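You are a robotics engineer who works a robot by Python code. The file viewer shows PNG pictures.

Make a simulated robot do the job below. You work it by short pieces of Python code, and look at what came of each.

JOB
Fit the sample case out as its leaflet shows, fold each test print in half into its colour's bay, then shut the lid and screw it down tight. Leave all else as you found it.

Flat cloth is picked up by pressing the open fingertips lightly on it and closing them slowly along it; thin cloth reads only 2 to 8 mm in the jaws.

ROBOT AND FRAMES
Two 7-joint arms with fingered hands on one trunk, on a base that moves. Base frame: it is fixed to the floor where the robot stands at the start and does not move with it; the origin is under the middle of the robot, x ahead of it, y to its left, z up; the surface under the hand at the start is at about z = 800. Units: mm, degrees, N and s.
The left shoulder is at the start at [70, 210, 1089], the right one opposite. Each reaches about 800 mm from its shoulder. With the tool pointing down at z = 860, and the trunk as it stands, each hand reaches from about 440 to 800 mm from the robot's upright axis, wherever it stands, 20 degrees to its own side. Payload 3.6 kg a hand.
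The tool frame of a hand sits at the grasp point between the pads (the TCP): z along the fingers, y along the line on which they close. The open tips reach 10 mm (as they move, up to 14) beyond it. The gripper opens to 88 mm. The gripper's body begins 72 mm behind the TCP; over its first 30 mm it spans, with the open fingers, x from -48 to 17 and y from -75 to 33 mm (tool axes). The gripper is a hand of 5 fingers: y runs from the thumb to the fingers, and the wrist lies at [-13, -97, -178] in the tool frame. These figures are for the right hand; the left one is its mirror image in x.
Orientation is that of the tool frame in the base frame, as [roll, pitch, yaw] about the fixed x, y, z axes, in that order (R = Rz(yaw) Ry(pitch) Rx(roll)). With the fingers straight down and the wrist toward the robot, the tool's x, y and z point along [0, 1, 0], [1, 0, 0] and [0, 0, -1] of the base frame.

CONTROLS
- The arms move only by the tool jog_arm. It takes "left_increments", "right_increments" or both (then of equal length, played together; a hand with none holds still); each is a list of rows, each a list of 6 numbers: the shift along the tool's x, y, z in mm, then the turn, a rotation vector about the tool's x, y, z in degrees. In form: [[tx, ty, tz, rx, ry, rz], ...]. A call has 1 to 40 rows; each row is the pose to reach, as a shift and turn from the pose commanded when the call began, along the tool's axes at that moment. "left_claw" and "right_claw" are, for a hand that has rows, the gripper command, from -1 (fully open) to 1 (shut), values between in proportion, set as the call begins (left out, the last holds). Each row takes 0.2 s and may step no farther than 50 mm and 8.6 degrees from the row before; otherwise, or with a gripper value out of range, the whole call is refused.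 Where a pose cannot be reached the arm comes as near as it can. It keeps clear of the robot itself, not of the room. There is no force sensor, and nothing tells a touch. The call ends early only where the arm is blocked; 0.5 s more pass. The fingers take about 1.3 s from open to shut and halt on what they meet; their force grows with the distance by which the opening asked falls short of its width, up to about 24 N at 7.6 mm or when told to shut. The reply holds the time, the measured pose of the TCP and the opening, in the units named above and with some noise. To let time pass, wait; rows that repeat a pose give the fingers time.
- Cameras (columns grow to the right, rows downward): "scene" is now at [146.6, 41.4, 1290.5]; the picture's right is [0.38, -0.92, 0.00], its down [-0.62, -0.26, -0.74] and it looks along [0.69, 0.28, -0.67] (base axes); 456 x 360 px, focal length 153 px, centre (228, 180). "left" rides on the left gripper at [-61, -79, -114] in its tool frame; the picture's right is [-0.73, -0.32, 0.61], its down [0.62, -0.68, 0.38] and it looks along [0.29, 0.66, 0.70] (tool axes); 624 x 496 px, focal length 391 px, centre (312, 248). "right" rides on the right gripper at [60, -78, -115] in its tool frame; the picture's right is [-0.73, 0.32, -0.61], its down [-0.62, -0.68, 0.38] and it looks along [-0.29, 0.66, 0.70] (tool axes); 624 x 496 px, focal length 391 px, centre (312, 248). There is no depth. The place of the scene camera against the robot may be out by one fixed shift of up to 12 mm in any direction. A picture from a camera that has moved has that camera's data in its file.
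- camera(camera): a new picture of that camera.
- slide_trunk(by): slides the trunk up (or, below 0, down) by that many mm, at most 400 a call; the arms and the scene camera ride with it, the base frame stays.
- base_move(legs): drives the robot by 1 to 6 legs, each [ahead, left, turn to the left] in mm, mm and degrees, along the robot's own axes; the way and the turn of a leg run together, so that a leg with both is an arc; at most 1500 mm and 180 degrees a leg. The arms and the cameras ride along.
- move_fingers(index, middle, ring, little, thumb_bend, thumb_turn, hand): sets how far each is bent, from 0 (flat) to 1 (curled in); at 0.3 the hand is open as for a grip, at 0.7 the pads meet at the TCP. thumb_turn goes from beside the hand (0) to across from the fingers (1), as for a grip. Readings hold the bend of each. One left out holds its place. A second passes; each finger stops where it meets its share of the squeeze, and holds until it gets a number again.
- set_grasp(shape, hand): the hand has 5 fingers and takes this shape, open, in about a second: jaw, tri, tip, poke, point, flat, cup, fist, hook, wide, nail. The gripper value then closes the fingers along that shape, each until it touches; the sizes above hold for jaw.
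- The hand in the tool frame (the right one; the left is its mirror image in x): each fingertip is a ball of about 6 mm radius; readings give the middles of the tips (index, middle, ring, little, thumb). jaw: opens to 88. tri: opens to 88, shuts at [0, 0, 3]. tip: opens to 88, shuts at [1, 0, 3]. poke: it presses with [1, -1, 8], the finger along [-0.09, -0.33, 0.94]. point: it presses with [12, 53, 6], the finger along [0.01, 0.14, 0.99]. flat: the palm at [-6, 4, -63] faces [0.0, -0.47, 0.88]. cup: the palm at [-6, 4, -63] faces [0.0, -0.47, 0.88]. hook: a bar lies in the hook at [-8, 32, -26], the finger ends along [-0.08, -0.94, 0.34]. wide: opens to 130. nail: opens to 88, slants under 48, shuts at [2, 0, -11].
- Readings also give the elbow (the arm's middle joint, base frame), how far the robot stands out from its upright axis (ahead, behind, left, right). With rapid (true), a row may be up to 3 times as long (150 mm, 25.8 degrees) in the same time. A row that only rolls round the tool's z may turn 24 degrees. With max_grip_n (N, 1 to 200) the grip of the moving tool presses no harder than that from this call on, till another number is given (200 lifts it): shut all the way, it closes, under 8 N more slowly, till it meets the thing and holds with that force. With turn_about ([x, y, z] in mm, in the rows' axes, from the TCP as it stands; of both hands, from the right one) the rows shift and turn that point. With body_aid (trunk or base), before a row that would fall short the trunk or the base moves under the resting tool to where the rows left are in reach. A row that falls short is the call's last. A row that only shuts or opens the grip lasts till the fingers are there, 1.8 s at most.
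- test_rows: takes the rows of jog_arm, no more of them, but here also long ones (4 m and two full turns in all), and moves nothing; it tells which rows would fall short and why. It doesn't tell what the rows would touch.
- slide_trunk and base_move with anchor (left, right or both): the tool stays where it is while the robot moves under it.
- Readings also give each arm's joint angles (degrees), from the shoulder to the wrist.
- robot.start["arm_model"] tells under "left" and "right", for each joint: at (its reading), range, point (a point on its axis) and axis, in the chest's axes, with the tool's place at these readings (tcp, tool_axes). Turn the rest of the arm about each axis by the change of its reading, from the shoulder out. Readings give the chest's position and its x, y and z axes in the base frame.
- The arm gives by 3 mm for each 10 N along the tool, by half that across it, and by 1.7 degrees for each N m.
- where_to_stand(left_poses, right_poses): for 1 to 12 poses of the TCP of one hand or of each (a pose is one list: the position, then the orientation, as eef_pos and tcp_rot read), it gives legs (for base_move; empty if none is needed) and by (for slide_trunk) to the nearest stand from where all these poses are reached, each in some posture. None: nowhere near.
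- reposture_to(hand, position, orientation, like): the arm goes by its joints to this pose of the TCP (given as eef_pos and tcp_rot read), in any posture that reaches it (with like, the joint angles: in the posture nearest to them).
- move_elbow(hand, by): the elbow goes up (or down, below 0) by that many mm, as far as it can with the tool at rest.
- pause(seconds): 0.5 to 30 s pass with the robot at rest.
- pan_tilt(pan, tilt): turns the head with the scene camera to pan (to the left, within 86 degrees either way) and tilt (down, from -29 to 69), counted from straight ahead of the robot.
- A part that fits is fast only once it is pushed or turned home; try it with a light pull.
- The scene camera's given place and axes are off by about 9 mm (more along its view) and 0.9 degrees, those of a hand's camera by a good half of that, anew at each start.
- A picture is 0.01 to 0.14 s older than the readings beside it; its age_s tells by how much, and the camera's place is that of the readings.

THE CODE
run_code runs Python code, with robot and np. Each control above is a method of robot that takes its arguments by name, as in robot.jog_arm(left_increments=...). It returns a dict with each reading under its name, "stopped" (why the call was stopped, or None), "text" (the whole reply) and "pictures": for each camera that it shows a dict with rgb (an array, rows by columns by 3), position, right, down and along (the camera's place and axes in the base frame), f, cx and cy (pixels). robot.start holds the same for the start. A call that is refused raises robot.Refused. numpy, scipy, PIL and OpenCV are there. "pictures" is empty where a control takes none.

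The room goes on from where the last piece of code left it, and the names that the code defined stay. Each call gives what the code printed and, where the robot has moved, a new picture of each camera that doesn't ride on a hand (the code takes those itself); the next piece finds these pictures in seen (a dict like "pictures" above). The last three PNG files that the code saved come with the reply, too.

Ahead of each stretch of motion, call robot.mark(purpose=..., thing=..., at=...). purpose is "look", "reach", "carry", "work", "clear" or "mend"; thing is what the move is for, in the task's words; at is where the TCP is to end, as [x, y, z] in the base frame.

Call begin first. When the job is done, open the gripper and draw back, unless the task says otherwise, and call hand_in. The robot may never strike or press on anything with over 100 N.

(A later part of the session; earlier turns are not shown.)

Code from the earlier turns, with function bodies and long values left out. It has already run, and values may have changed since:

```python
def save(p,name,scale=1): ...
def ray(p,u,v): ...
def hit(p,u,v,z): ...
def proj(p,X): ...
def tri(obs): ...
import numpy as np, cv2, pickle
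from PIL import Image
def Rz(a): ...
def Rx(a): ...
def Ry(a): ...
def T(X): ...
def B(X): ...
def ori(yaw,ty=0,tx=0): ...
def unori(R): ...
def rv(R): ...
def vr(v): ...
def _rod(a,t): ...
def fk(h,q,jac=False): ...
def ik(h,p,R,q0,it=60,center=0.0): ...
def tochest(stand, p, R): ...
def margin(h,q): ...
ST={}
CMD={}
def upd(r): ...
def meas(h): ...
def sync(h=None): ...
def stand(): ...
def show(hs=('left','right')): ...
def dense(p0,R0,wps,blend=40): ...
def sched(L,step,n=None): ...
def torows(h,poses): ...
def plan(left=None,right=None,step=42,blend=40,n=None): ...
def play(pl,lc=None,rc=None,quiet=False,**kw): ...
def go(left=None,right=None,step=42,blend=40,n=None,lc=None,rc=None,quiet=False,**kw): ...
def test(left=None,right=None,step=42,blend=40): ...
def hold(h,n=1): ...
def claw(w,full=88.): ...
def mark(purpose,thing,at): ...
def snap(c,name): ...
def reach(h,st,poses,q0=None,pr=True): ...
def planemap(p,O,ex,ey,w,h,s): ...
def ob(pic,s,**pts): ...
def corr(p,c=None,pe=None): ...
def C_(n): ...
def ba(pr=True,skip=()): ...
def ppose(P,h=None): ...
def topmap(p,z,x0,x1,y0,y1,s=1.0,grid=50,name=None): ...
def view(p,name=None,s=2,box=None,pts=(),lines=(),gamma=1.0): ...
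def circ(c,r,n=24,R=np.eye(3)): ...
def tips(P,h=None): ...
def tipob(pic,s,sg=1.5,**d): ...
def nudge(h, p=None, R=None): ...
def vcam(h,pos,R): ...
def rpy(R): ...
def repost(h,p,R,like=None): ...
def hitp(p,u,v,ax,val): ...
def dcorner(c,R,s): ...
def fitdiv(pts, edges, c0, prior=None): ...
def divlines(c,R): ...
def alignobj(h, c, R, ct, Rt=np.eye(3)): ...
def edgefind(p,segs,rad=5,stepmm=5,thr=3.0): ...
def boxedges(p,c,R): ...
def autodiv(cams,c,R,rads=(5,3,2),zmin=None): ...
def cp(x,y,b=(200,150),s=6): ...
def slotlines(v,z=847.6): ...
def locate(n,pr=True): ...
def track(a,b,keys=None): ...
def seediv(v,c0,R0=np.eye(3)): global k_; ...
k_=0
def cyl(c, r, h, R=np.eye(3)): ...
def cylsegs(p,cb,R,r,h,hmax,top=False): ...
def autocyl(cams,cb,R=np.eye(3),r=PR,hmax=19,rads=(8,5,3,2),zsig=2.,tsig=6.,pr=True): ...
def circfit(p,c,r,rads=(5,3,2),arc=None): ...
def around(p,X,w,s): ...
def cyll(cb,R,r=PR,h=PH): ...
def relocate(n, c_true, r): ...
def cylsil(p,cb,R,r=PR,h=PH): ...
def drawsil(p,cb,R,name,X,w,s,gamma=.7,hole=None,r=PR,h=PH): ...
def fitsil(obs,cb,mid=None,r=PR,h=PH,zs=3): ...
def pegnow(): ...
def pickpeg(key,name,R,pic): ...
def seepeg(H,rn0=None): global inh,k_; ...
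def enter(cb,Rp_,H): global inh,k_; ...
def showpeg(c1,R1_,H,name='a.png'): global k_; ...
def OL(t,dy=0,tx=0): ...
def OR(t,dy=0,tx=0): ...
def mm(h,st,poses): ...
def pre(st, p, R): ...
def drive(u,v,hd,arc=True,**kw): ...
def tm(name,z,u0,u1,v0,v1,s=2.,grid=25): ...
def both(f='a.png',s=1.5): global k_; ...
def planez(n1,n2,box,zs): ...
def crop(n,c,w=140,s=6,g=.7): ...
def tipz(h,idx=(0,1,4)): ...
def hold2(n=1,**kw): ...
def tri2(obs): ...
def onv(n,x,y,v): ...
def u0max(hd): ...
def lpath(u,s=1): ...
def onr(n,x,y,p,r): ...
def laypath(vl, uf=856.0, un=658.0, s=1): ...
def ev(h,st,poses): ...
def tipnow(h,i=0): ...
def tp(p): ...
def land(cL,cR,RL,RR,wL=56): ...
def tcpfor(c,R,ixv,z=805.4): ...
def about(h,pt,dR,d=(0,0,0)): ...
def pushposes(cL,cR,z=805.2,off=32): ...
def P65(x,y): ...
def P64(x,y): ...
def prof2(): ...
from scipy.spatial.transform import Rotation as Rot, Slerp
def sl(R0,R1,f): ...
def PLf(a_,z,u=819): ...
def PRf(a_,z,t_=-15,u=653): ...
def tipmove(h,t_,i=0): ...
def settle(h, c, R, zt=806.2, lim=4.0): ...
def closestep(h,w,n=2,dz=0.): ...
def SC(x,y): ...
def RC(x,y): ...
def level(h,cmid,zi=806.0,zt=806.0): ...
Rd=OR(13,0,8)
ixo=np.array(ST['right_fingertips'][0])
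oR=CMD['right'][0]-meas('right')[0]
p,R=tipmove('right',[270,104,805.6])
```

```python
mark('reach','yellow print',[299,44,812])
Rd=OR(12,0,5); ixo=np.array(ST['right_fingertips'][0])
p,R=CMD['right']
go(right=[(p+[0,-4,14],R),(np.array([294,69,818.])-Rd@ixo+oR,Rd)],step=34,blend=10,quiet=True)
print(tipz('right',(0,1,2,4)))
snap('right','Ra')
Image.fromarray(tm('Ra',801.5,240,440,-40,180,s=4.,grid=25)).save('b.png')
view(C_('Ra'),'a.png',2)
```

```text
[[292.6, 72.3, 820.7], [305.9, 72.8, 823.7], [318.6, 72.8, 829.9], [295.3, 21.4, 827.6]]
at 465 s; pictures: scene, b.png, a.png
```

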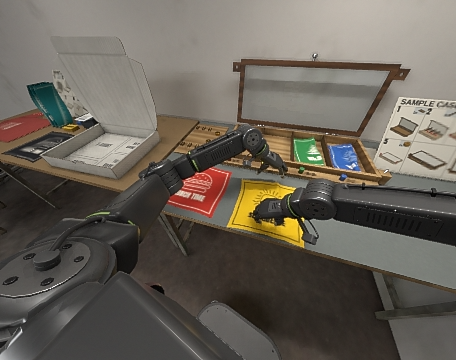

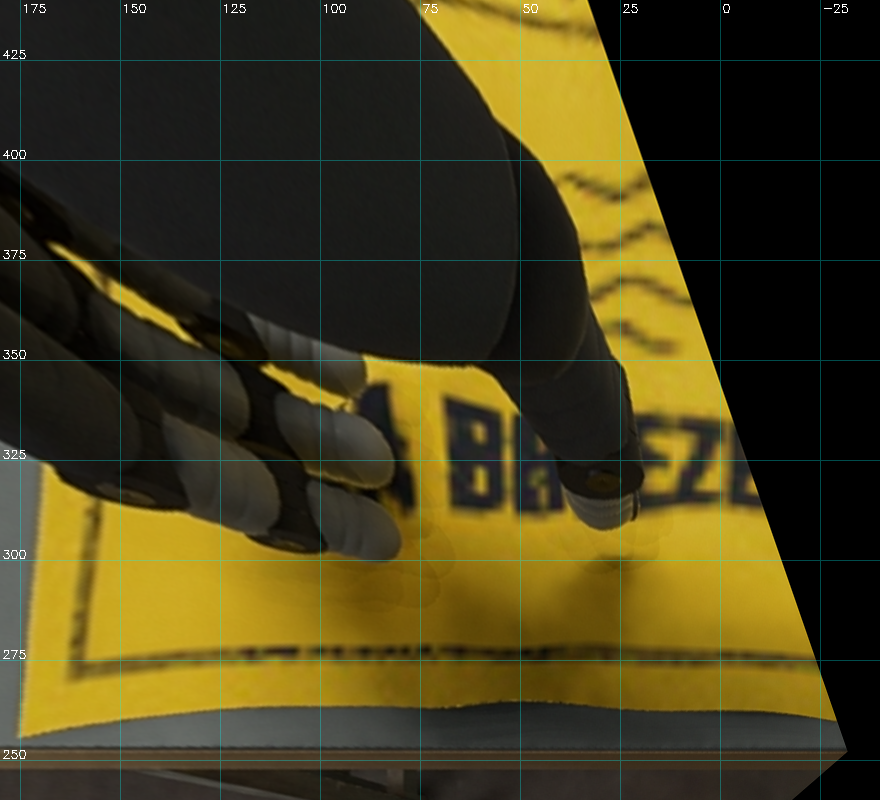

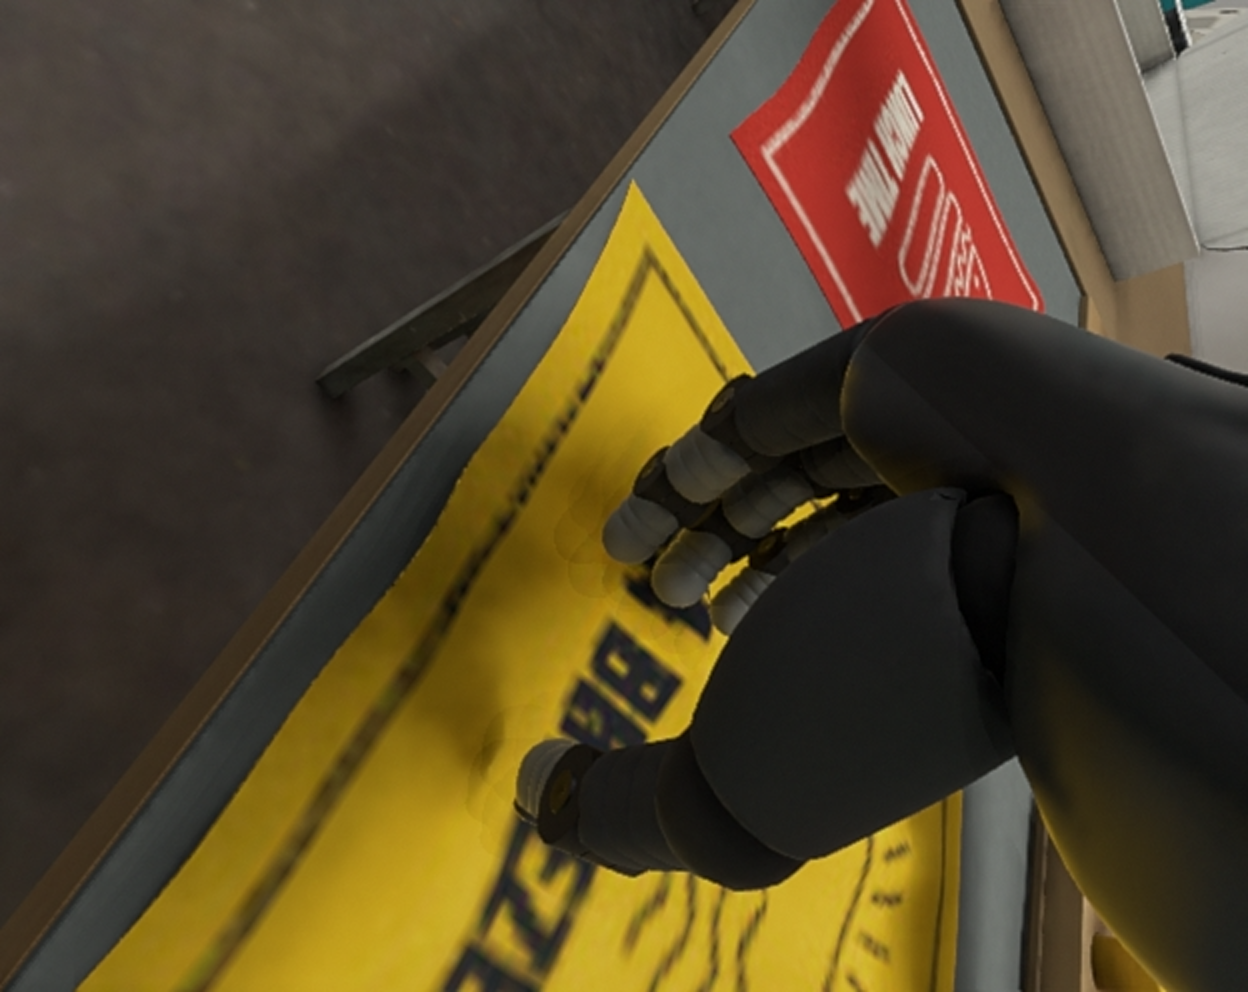

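```python
p,R=tipmove('right',[292,71,805.8])
Rn=R@Rot.from_rotvec([np.radians(-2.3),0,0]).as_matrix(); p=p+R@ixo-Rn@ixo
play({'right':[(p+[0,0,8],Rn),(p+[0,0,2],Rn),(p,Rn)]},quiet=True)
print(tipz('right',(0,1,4))); show(('right',))
mark('work','yellow print',[297,22,811])
play({'right':[(p+[0,-d,0],Rn) for d in (3,8,14,20,25)]},quiet=True)
print(tipz('right',(0,1,4)))
snap('right','Rb')
Image.fromarray(np.hstack([tm(n,801.5,240,440,-40,180,s=3.,grid=25) for n in ('Ra','Rb')])).save('b.png')
view(C_('Rb'),'a.png',2)
```

```text
[[291.9, 68.7, 806.6], [305.6, 69.8, 809.1], [295.6, 18.2, 810.9]]
right [295.6  44.8 811.9] [ 89.4 -11.7   2.6] w 38.9 dcmd [ 0.8  2.9 -3.7] [ 0.1  0.3 -0.6] q [96, 20, -114, 107, 91, -31, -23] elb [ 154. -290. 1105.]
t 466.4 stand [-128.9   83.7  -14.1 1084.8] stopped None
[[292.6, 46.5, 807.8], [306.7, 42.5, 809.6], [295.2, -5.1, 811.1]]
at 468 s; pictures: scene, b.png, a.png
```

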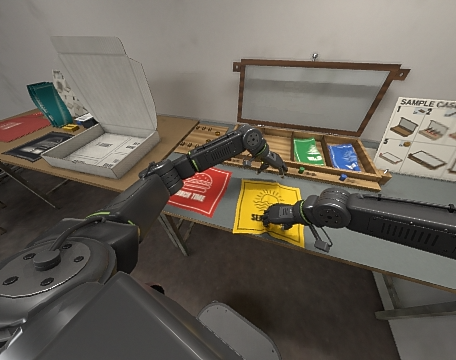

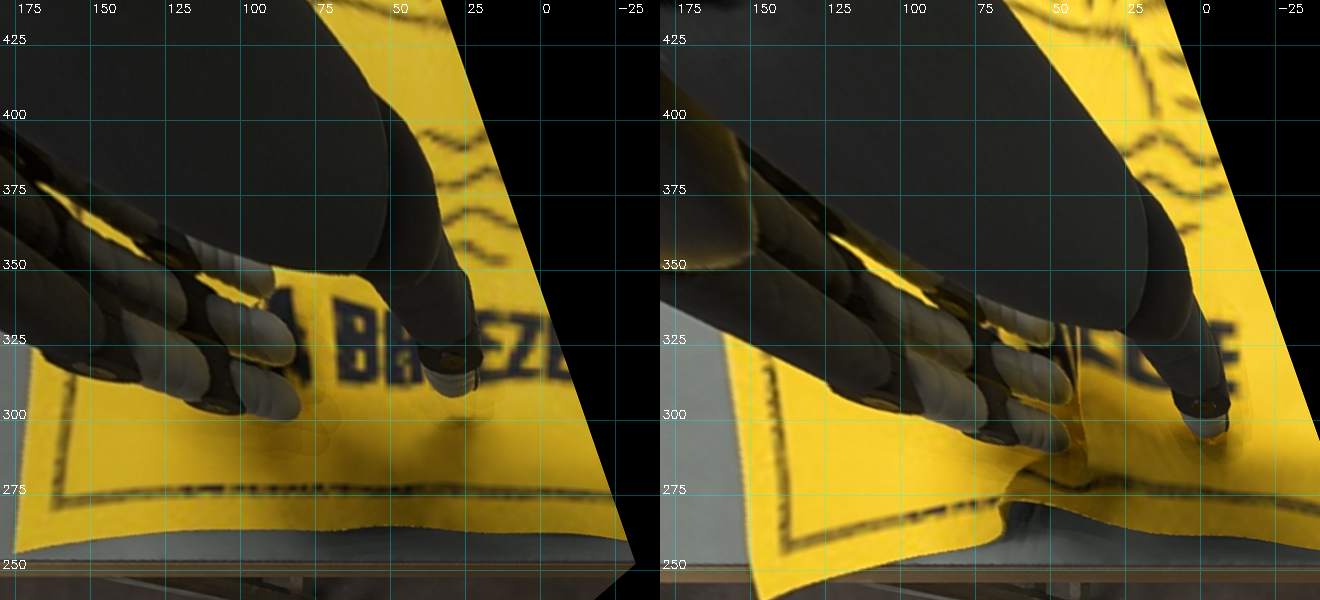

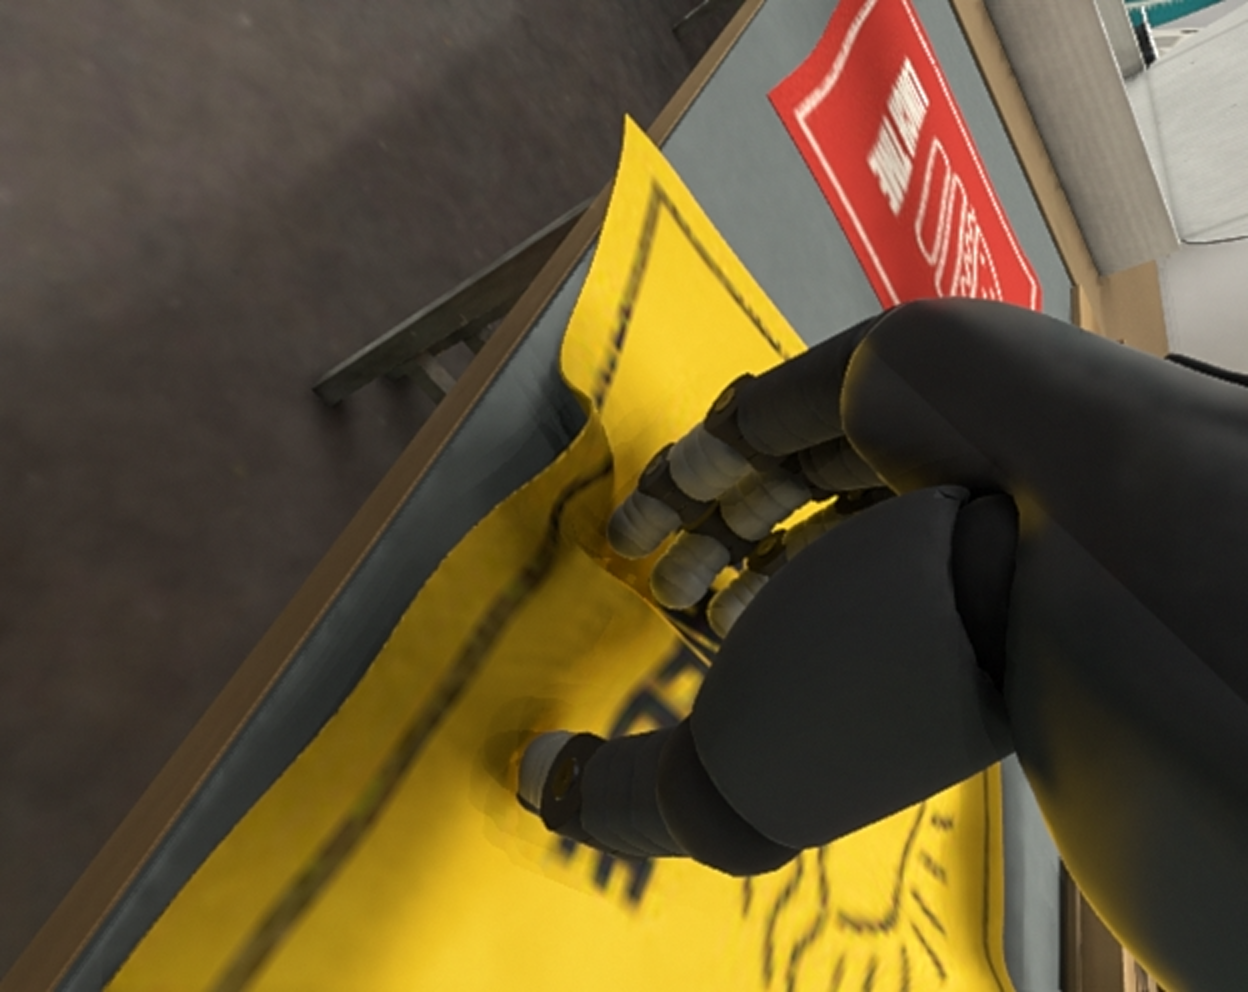

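```python
pm,Rm=meas('right')
p,R=nudge('right',[296.5,41.5,812.0],OR(12,0,0.6))
pc,Rc_=CMD['right']
play({'right':[(pc+[0,2,2.5],Rc_),(p+[0,-8,2.0],R),(p+[0,0,0],R)]},quiet=True)
show(('right',)); print(tipz('right',(0,1,4)))
snap('right','Ra')
view(C_('Ra'),'a.png',2)
Image.fromarray(np.hstack([tm(n,801.5,240,440,-40,180,s=3.,grid=25) for n in ('Rb','Ra')])).save('b.png')
```

```text
right [295.9  40.4 811.1] [ 90.  -11.9   0.9] w 36.6 dcmd [ 0.3  1.2 -3.5] [-0.1  0.2 -0.8] q [94, 22, -113, 106, 93, -30, -28] elb [ 146. -298. 1102.]
t 469.1 stand [-128.4   82.6  -14.2 1089.2] stopped None
[[292.2, 61.0, 807.2], [305.8, 65.5, 809.1], [295.8, 15.6, 809.3]]
at 469 s; pictures: scene, a.png, b.png
```

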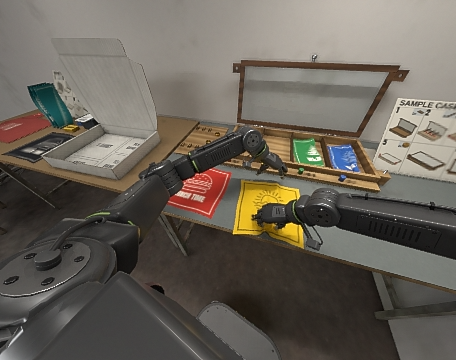

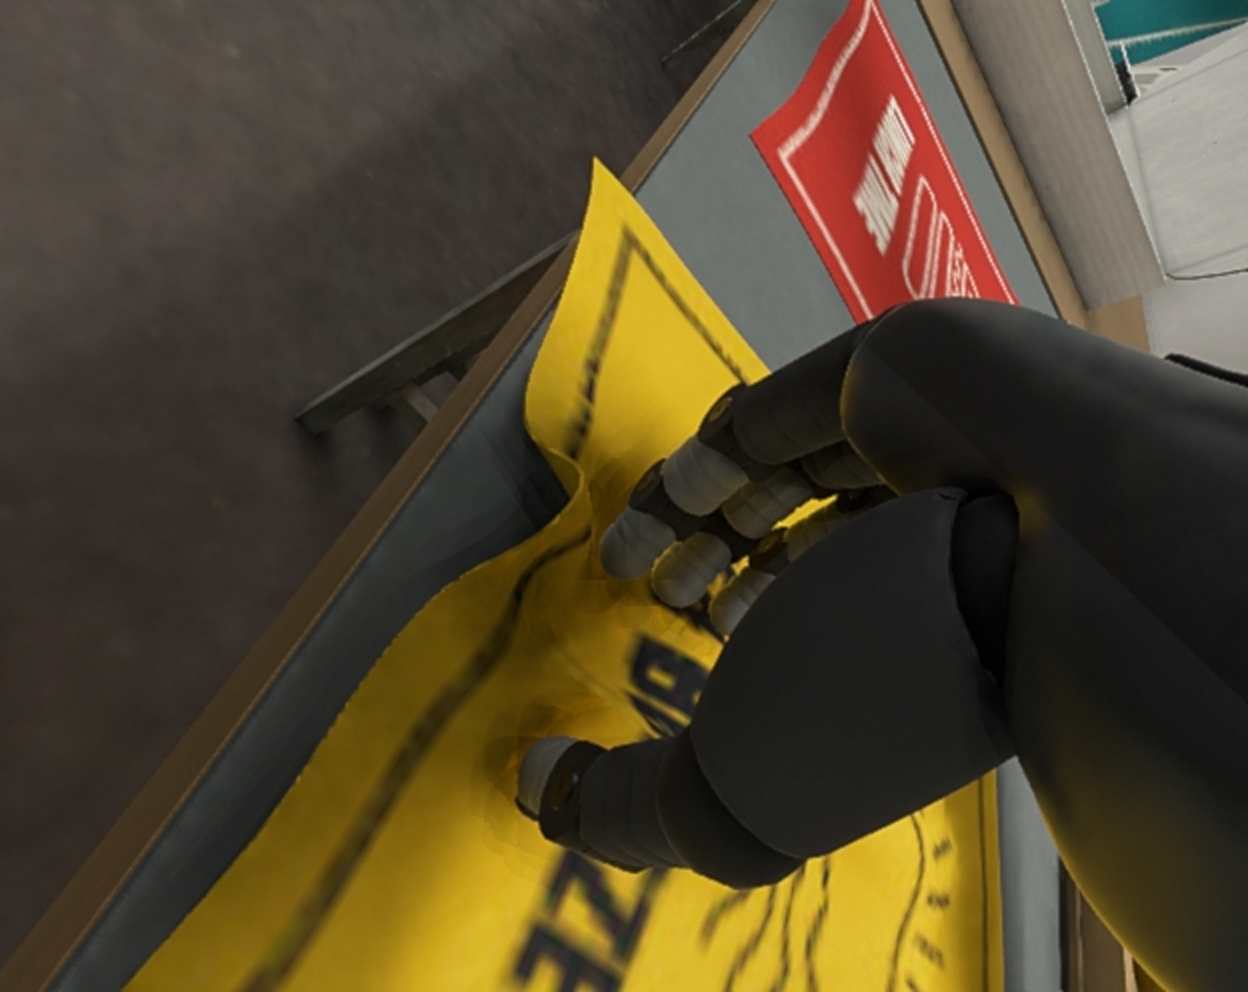

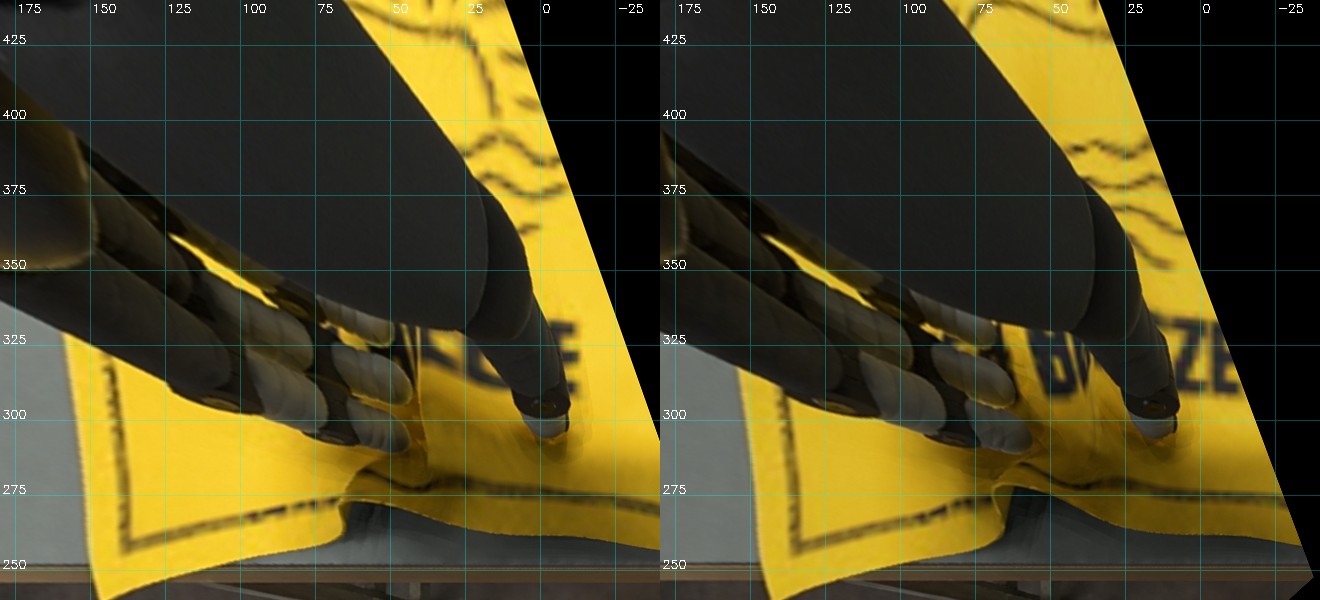

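```python
p,R=CMD['right']
Rq=OR(12,0,5)
p2,R2=nudge('right',[296.5,56,818.],Rq)
play({'right':[(p+[0,1,5],R),(p2,R2)]},quiet=True)
upd(robot.move_fingers(index=0.69,middle=0.66,ring=0.62,little=0.6,thumb_bend=0.48,hand='right'))
print(ST['right_fingertips'],tipz('right',(0,1,4)))
snap('right','Ra')
view(C_('Ra'),'a.png',2)
Image.fromarray(np.hstack([tm(n,801.5,240,440,-40,180,s=4.,grid=25) for n in ('Ra',)])).save('b.png')
```

```text
[[4.9, 8.3, 4.0], [-10.0, 10.4, 3.0], [-22.5, 15.3, -0.1], [-35.9, 18.8, -10.2], [-1.1, -30.0, 2.4]] [[293.6, 64.8, 812.3], [308.0, 67.1, 816.2], [298.7, 26.8, 818.3]]
at 471 s; pictures: scene, a.png, b.png
```

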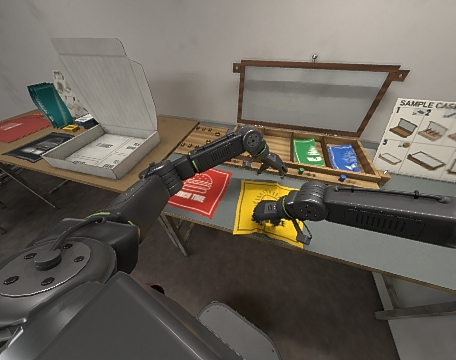

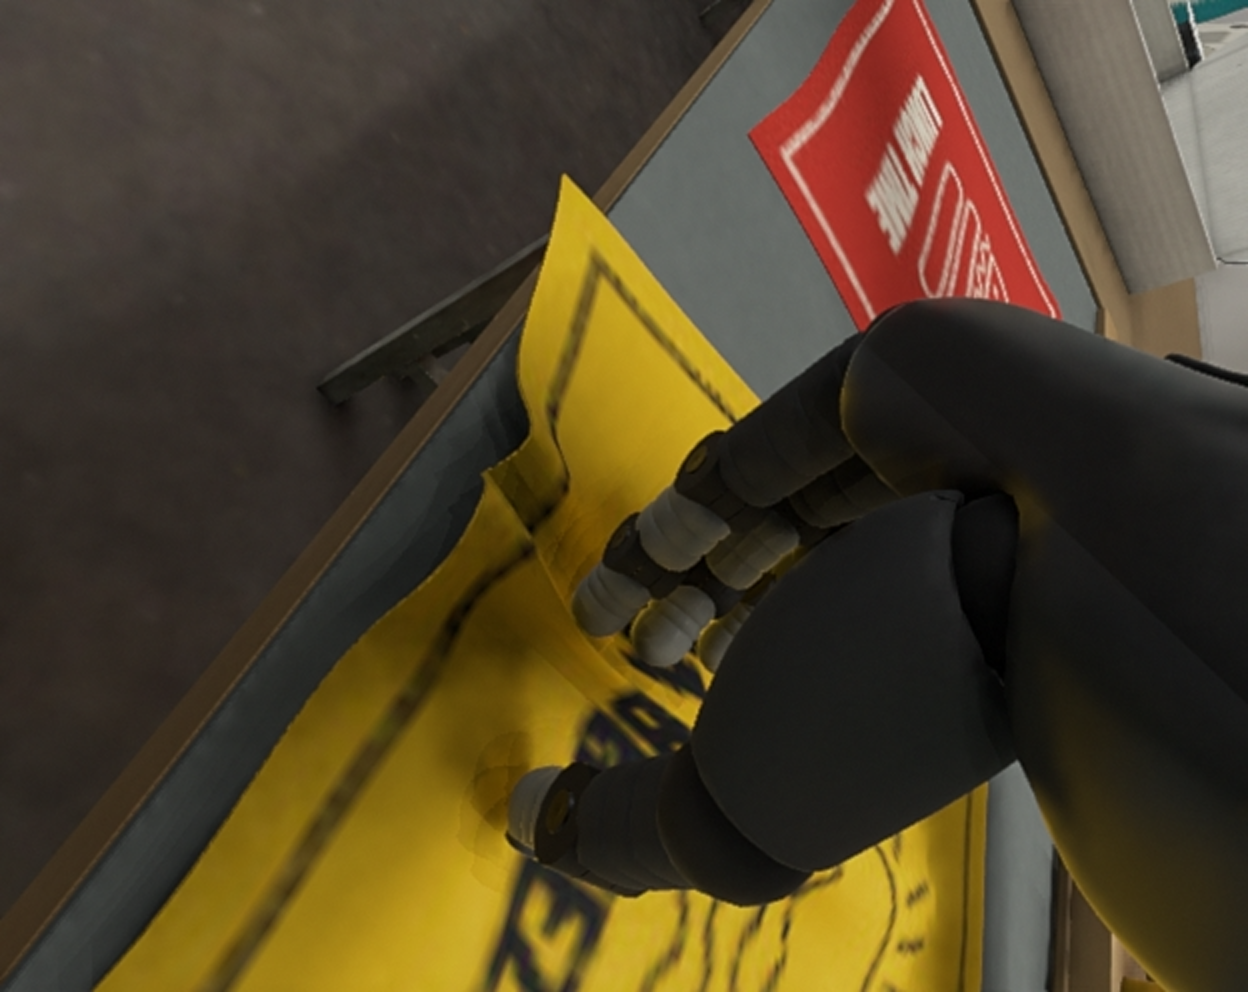

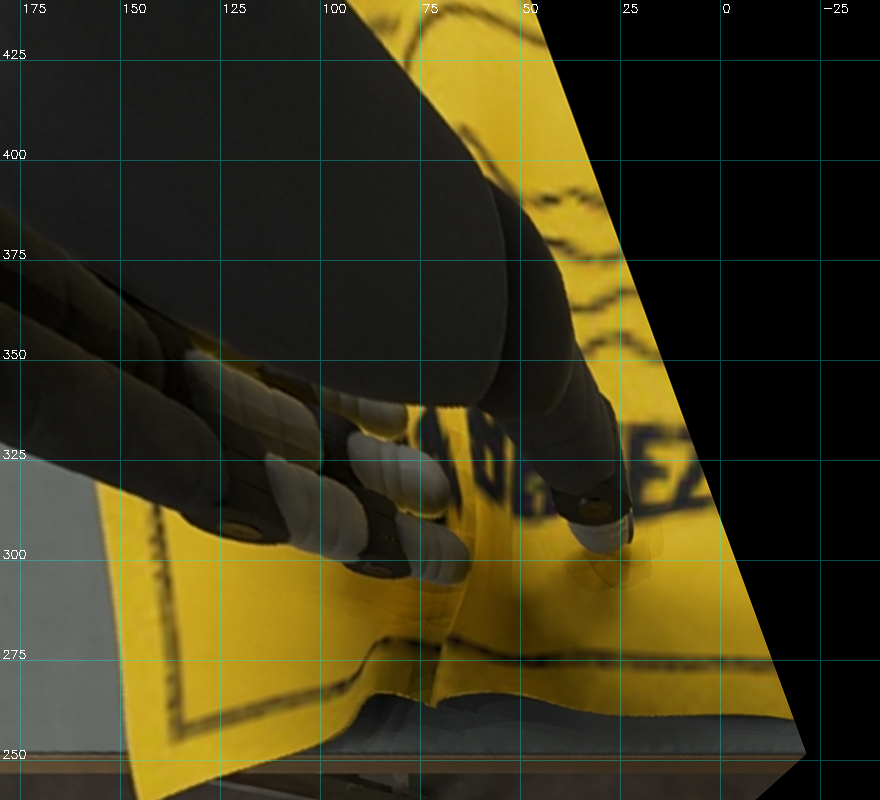

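```python
p,R=tipmove('right',[293,74,805.7])
play({'right':[(p+[0,-2,8],R),(p+[0,0,3],R),(p,R)]},quiet=True)
print(tipz('right',(0,1,4))); show(('right',))
play({'right':[(p+[0,-d,0],R) for d in (3,7,11)]},quiet=True)
print(tipz('right',(0,1,4))); show(('right',))
snap('right','Ra')
view(C_('Ra'),'a.png',2)
Image.fromarray(np.hstack([tm(n,801.5,240,440,-40,180,s=4.,grid=25) for n in ('Ra',)])).save('b.png')
```

```text
[[292.3, 74.0, 807.5], [306.9, 77.7, 810.4], [297.5, 37.5, 812.4]]
right [296.3  67.5 812.1] [ 90.3 -12.    4.8] w 22.8 dcmd [ 0.7  3.5 -2.8] [ 0.1  0.2 -0.5] q [96, 15, -114, 105, 88, -33, -18] elb [ 164. -262. 1110.]
t 472.4 stand [-128.8   84.   -14.1 1090.5] stopped None
[[292.8, 61.8, 806.5], [306.2, 67.6, 810.0], [296.8, 27.3, 812.0]]
right [295.6  57.4 811.7] [ 90.2 -12.    4.7] w 21.1 dcmd [ 0.1  4.4 -3.2] [ 0.2  0.2 -0.6] q [96, 17, -114, 105, 89, -33, -20] elb [ 161. -272. 1112.]
t 473.6 stand [-129.1   84.2  -14.1 1090.5] stopped None
at 474 s; pictures: scene, a.png, b.png
```

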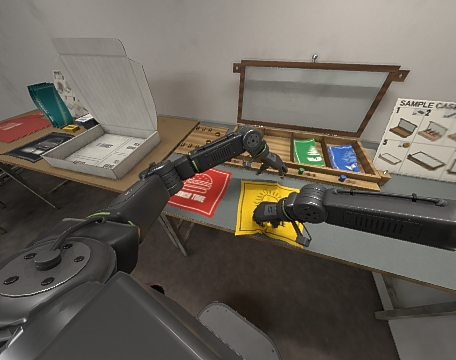

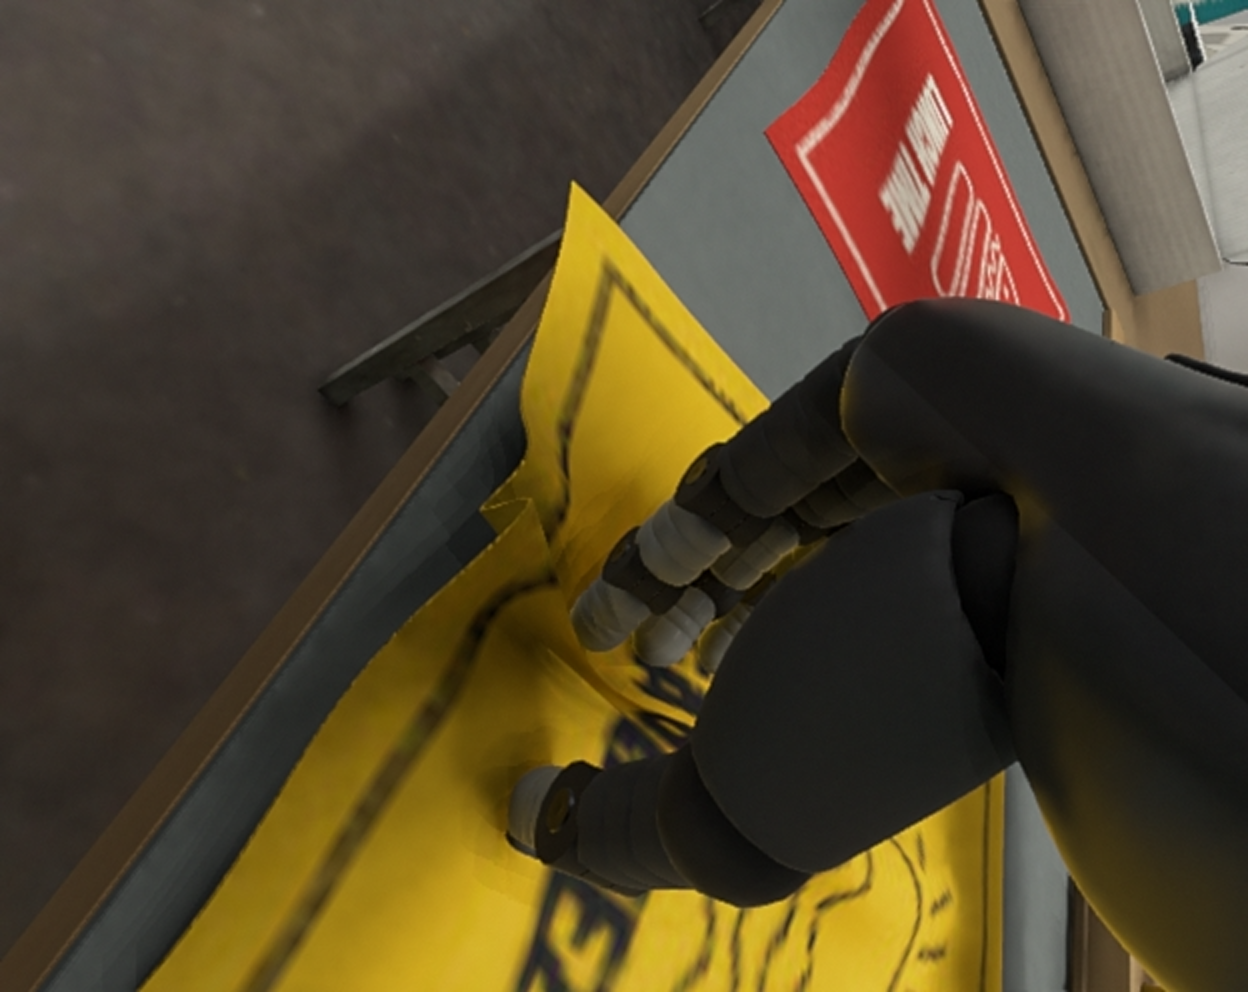

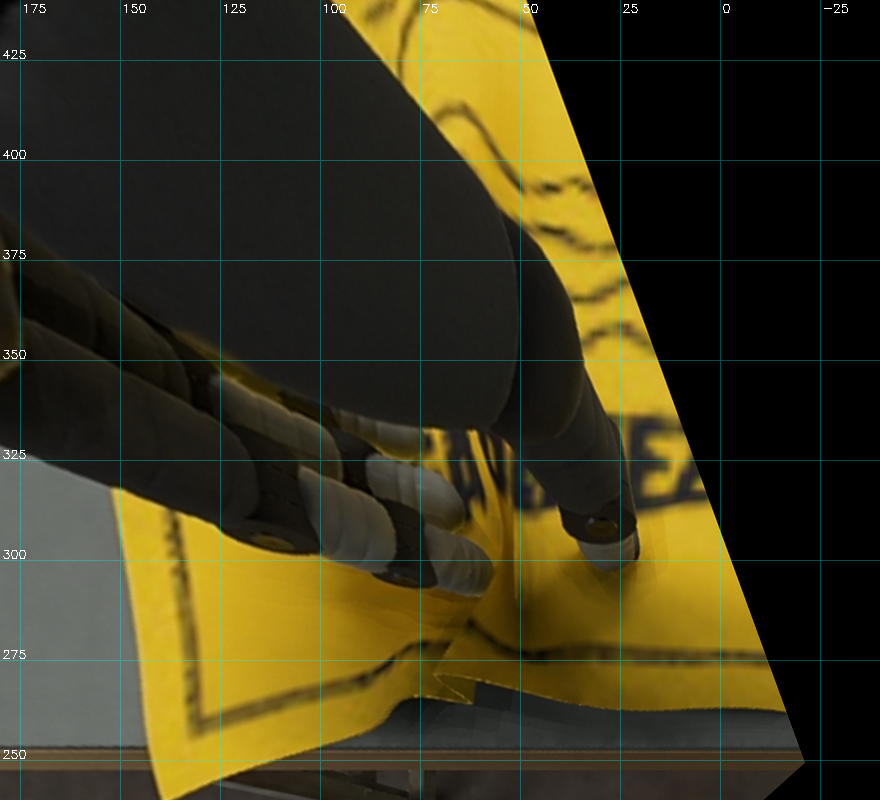

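```python
p,R=CMD['right']
play({'right':[(p+[0,-d,0],R) for d in (4,8)]},quiet=True)
print(tipz('right',(0,1,4))); show(('right',))
snap('right','Rb')
view(C_('Rb'),'a.png',5,box=(190,200,420,440),gamma=.7)
Image.fromarray(np.hstack([tm(n,801.5,240,440,-40,180,s=4.,grid=25) for n in ('Rb',)])).save('b.png')
```

```text
[[292.2, 48.9, 808.2], [306.1, 58.4, 810.0], [296.8, 18.2, 812.1]]
right [295.6  48.2 811.7] [ 90.3 -12.    4.9] w 17.2 dcmd [ 0.   3.2 -3.2] [ 0.   0.2 -0.5] q [96, 19, -114, 106, 89, -33, -21] elb [ 158. -280. 1108.]
t 474.6 stand [-127.9   83.5  -14.1 1090. ] stopped None
at 475 s; pictures: scene, a.png, b.png
```

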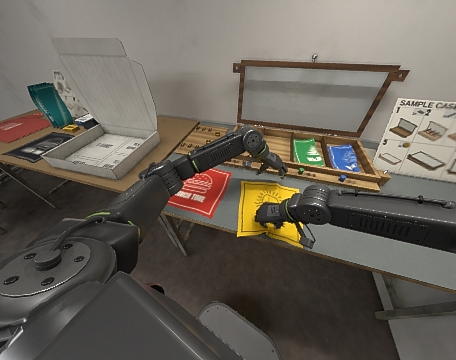

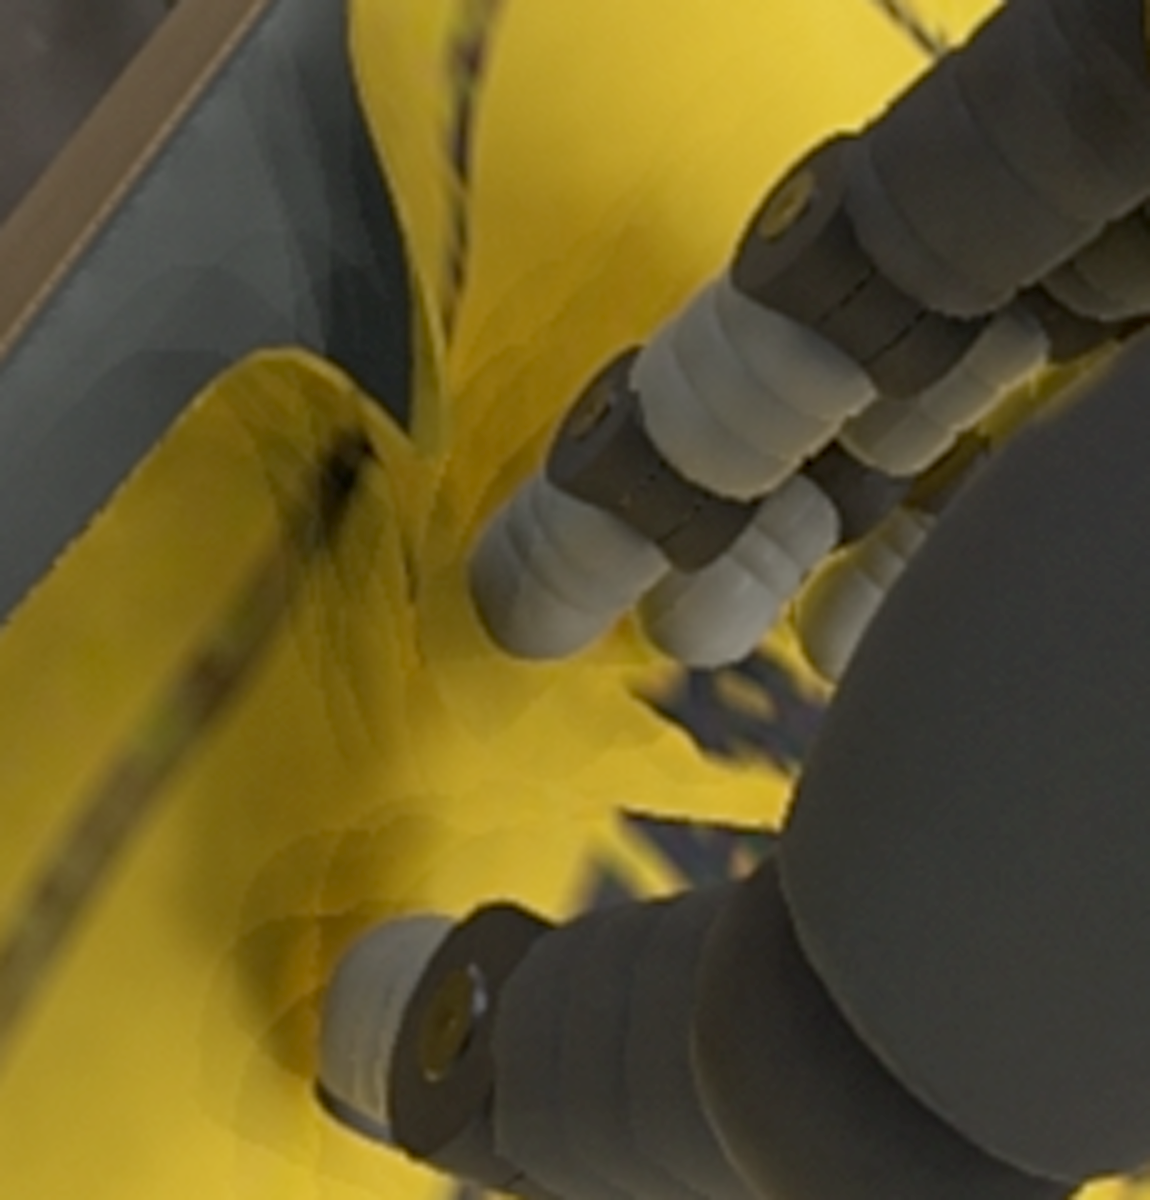

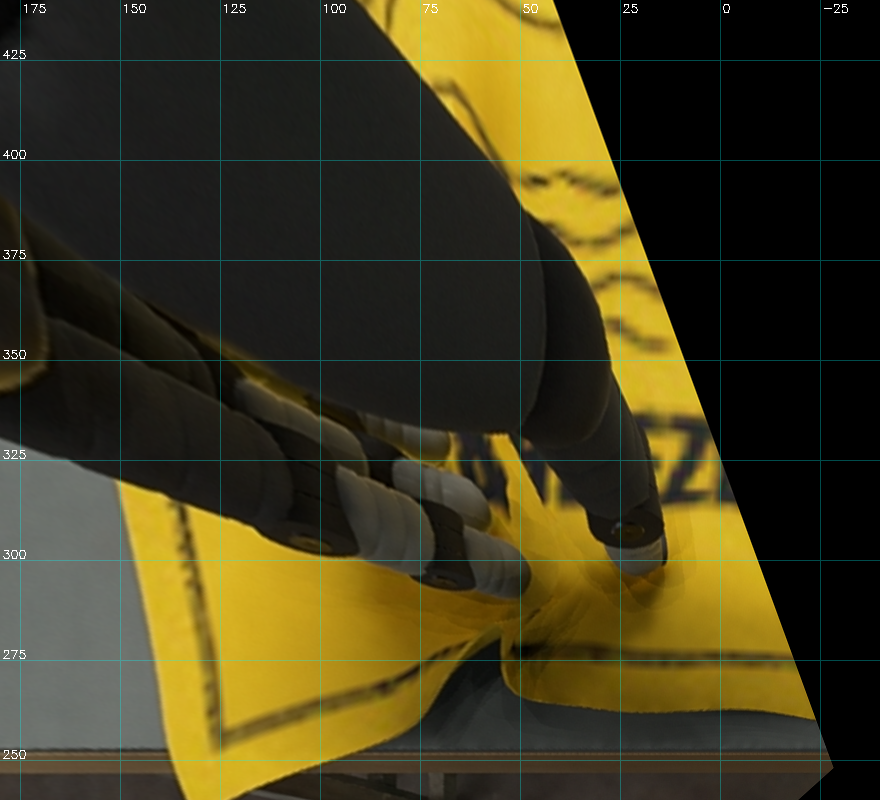

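```python
p,R=CMD['right']
play({'right':[(p+[0,0,6],R),(p+[0,-2,16],R),(p+[0,-5,24],sl(R,OR(12,0,0),1.))]},quiet=True)
play({'right':[CMD['right']]},rc=claw(40),quiet=True)
both()
view(C_('Rc%d'%k_),'b.png',4,box=(120,160,440,460),gamma=.7)
view(C_('Sc%d'%k_),'c.png',7,box=(205,150,325,255))
```

```text
pics 88
at 477 s; pictures: scene, a.png, b.png, c.png
```

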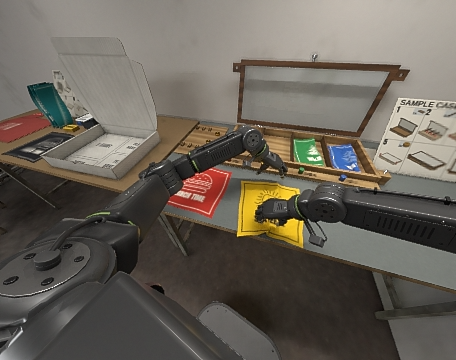

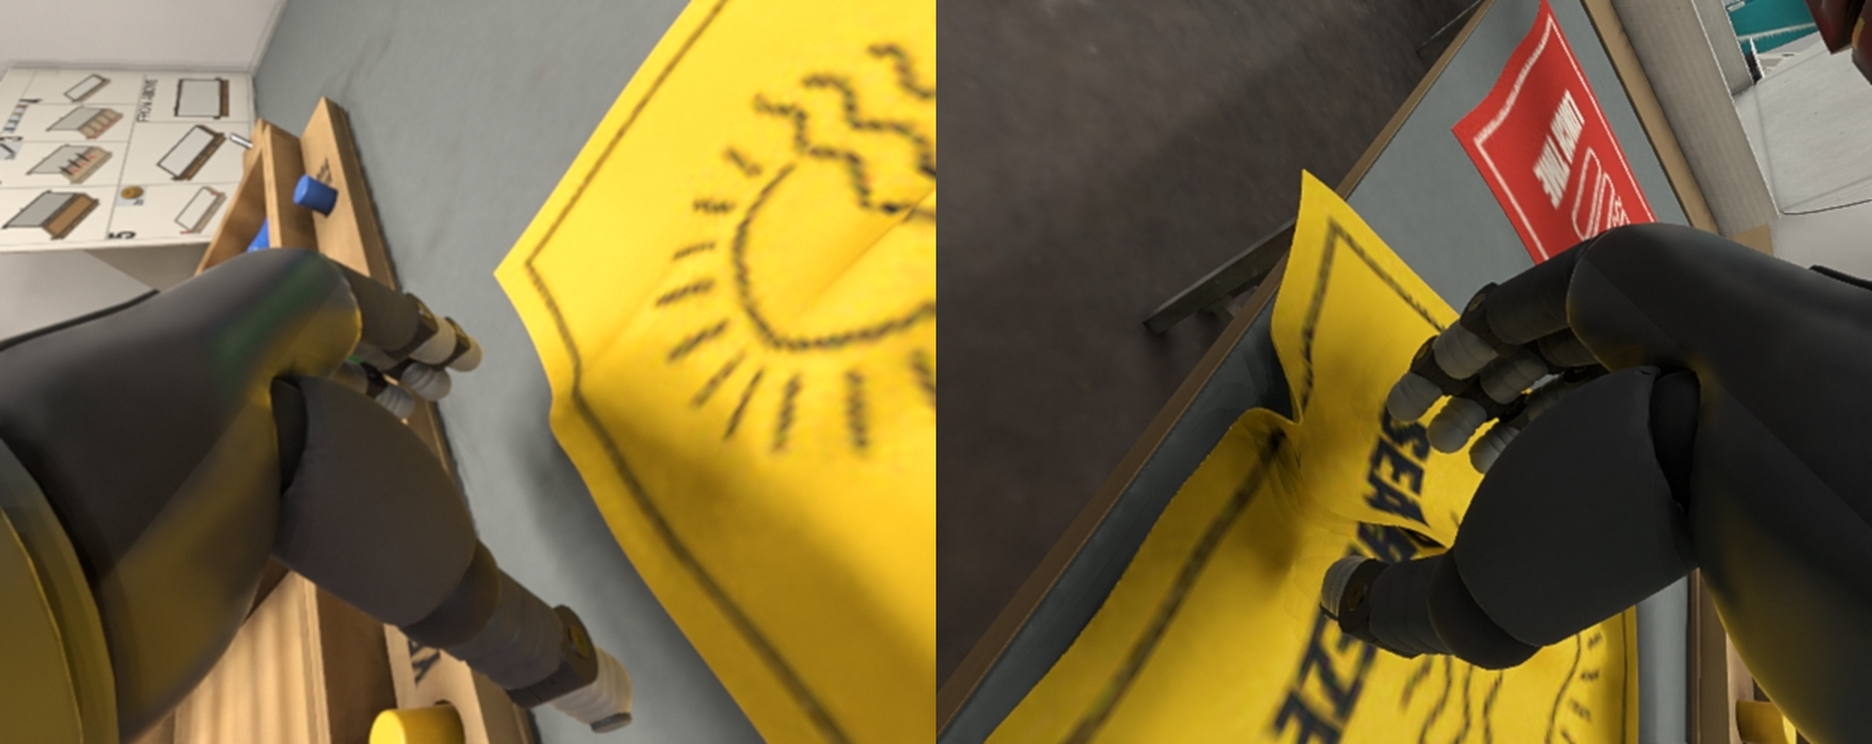

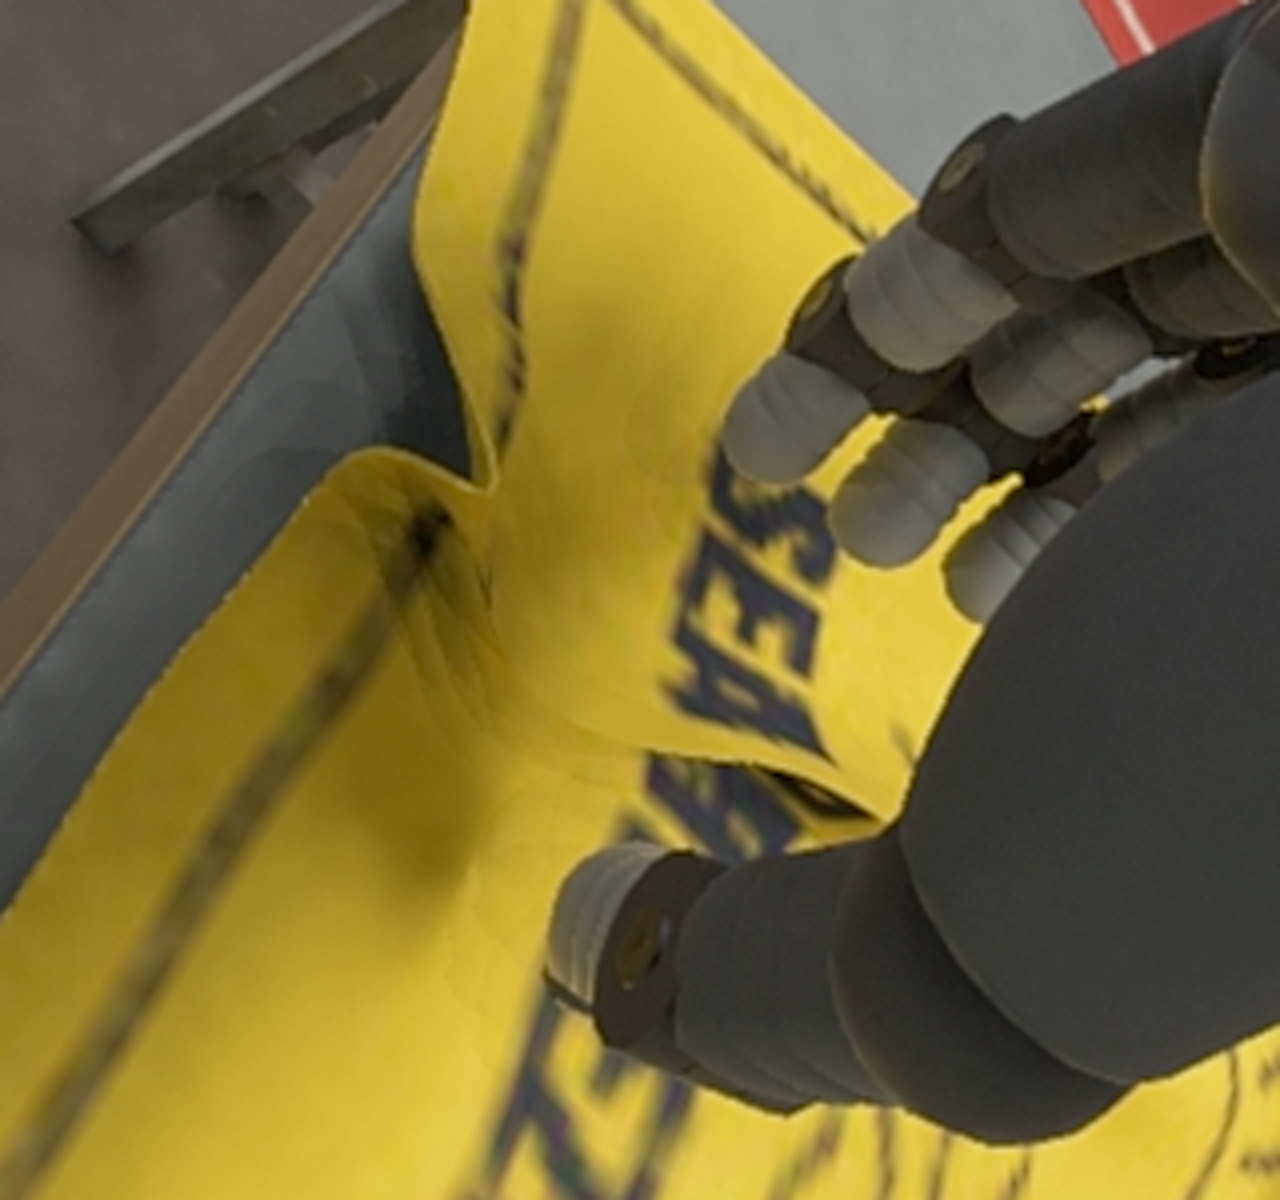

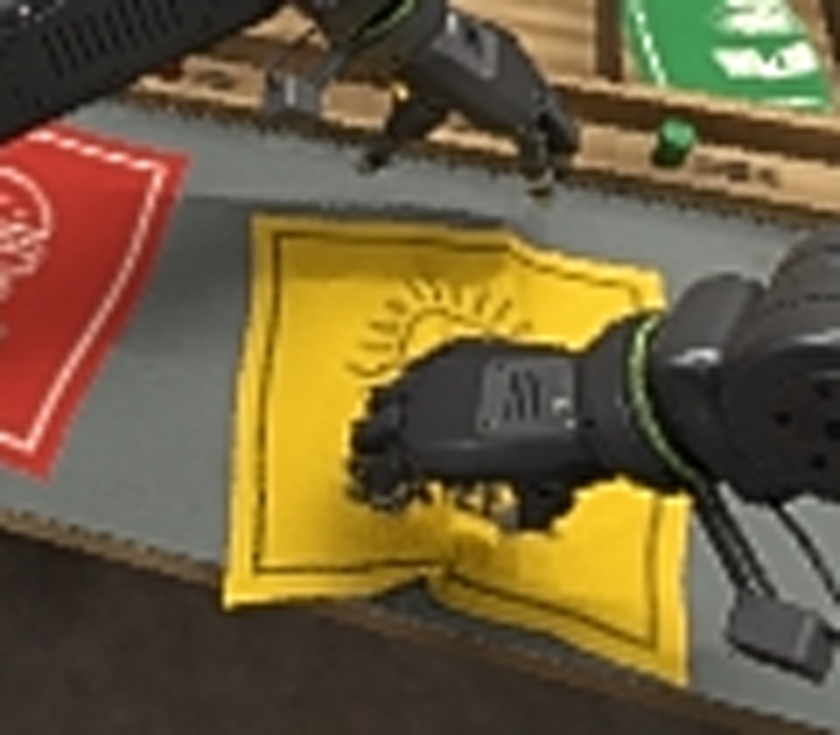

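```python
c=C_('Rc88'); print('border corner',hit(c,(1335-936)/1.5,218/1.5,801.5),'corner',hit(c,(1303-936)/1.5,170/1.5,801.5))
mark('mend','yellow print',[292,135,812])
Rd=OR(13,0,8); ixo=np.array(ST['right_fingertips'][0])
oR=CMD['right'][0]-meas('right')[0]
go(right=[(np.array([273,118,826.])-Rd@ixo+oR,Rd),(np.array([271,122,814.])-Rd@ixo+oR,Rd)],step=34,blend=10,quiet=True)
p,R=tipmove('right',[271,122,805.4])
play({'right':[(p+[0,0,3],R),(p,R)]+[(p+[0.42*d,d,0],R) for d in (3,10,19,28,36,42)]},quiet=True)
print(tipz('right',(0,1,2,4)))
p,R=CMD['right']
Rk=OR(4,0,3)
go(right=[(p+[0,-4,14],R),(np.array([297,64,826.])+oR,Rk)],step=34,blend=10,quiet=True)
upd(robot.move_fingers(index=0.69,middle=0.69,ring=0.66,little=0.6,thumb_bend=0.5,hand='right'))
print(ST['right_fingertips'],tipz('right',(0,1,2,4)))
both()
Image.fromarray(tm('Rc%d'%k_,801.5,240,440,-40,180,s=4.,grid=25)).save('b.png')
view(C_('Sc%d'%k_),'c.png',7,box=(205,150,325,255))
```

```text
border corner [253.84 126.1  801.5 ] corner [235.92 128.99 801.5 ]
[[288.1, 165.7, 807.2], [302.3, 165.0, 810.9], [315.0, 165.6, 816.6], [290.2, 113.3, 816.1]]
[[5.1, 6.3, 4.4], [-9.8, 8.6, 2.8], [-23.8, 11.4, -0.4], [-36.4, 19.4, -10.1], [-0.8, -28.3, 1.5]] [[293.2, 70.8, 820.3], [307.9, 73.1, 822.7], [321.7, 75.9, 826.7], [298.5, 36.3, 825.3]]
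pics 89
at 483 s; pictures: scene, a.png, b.png, c.png
```

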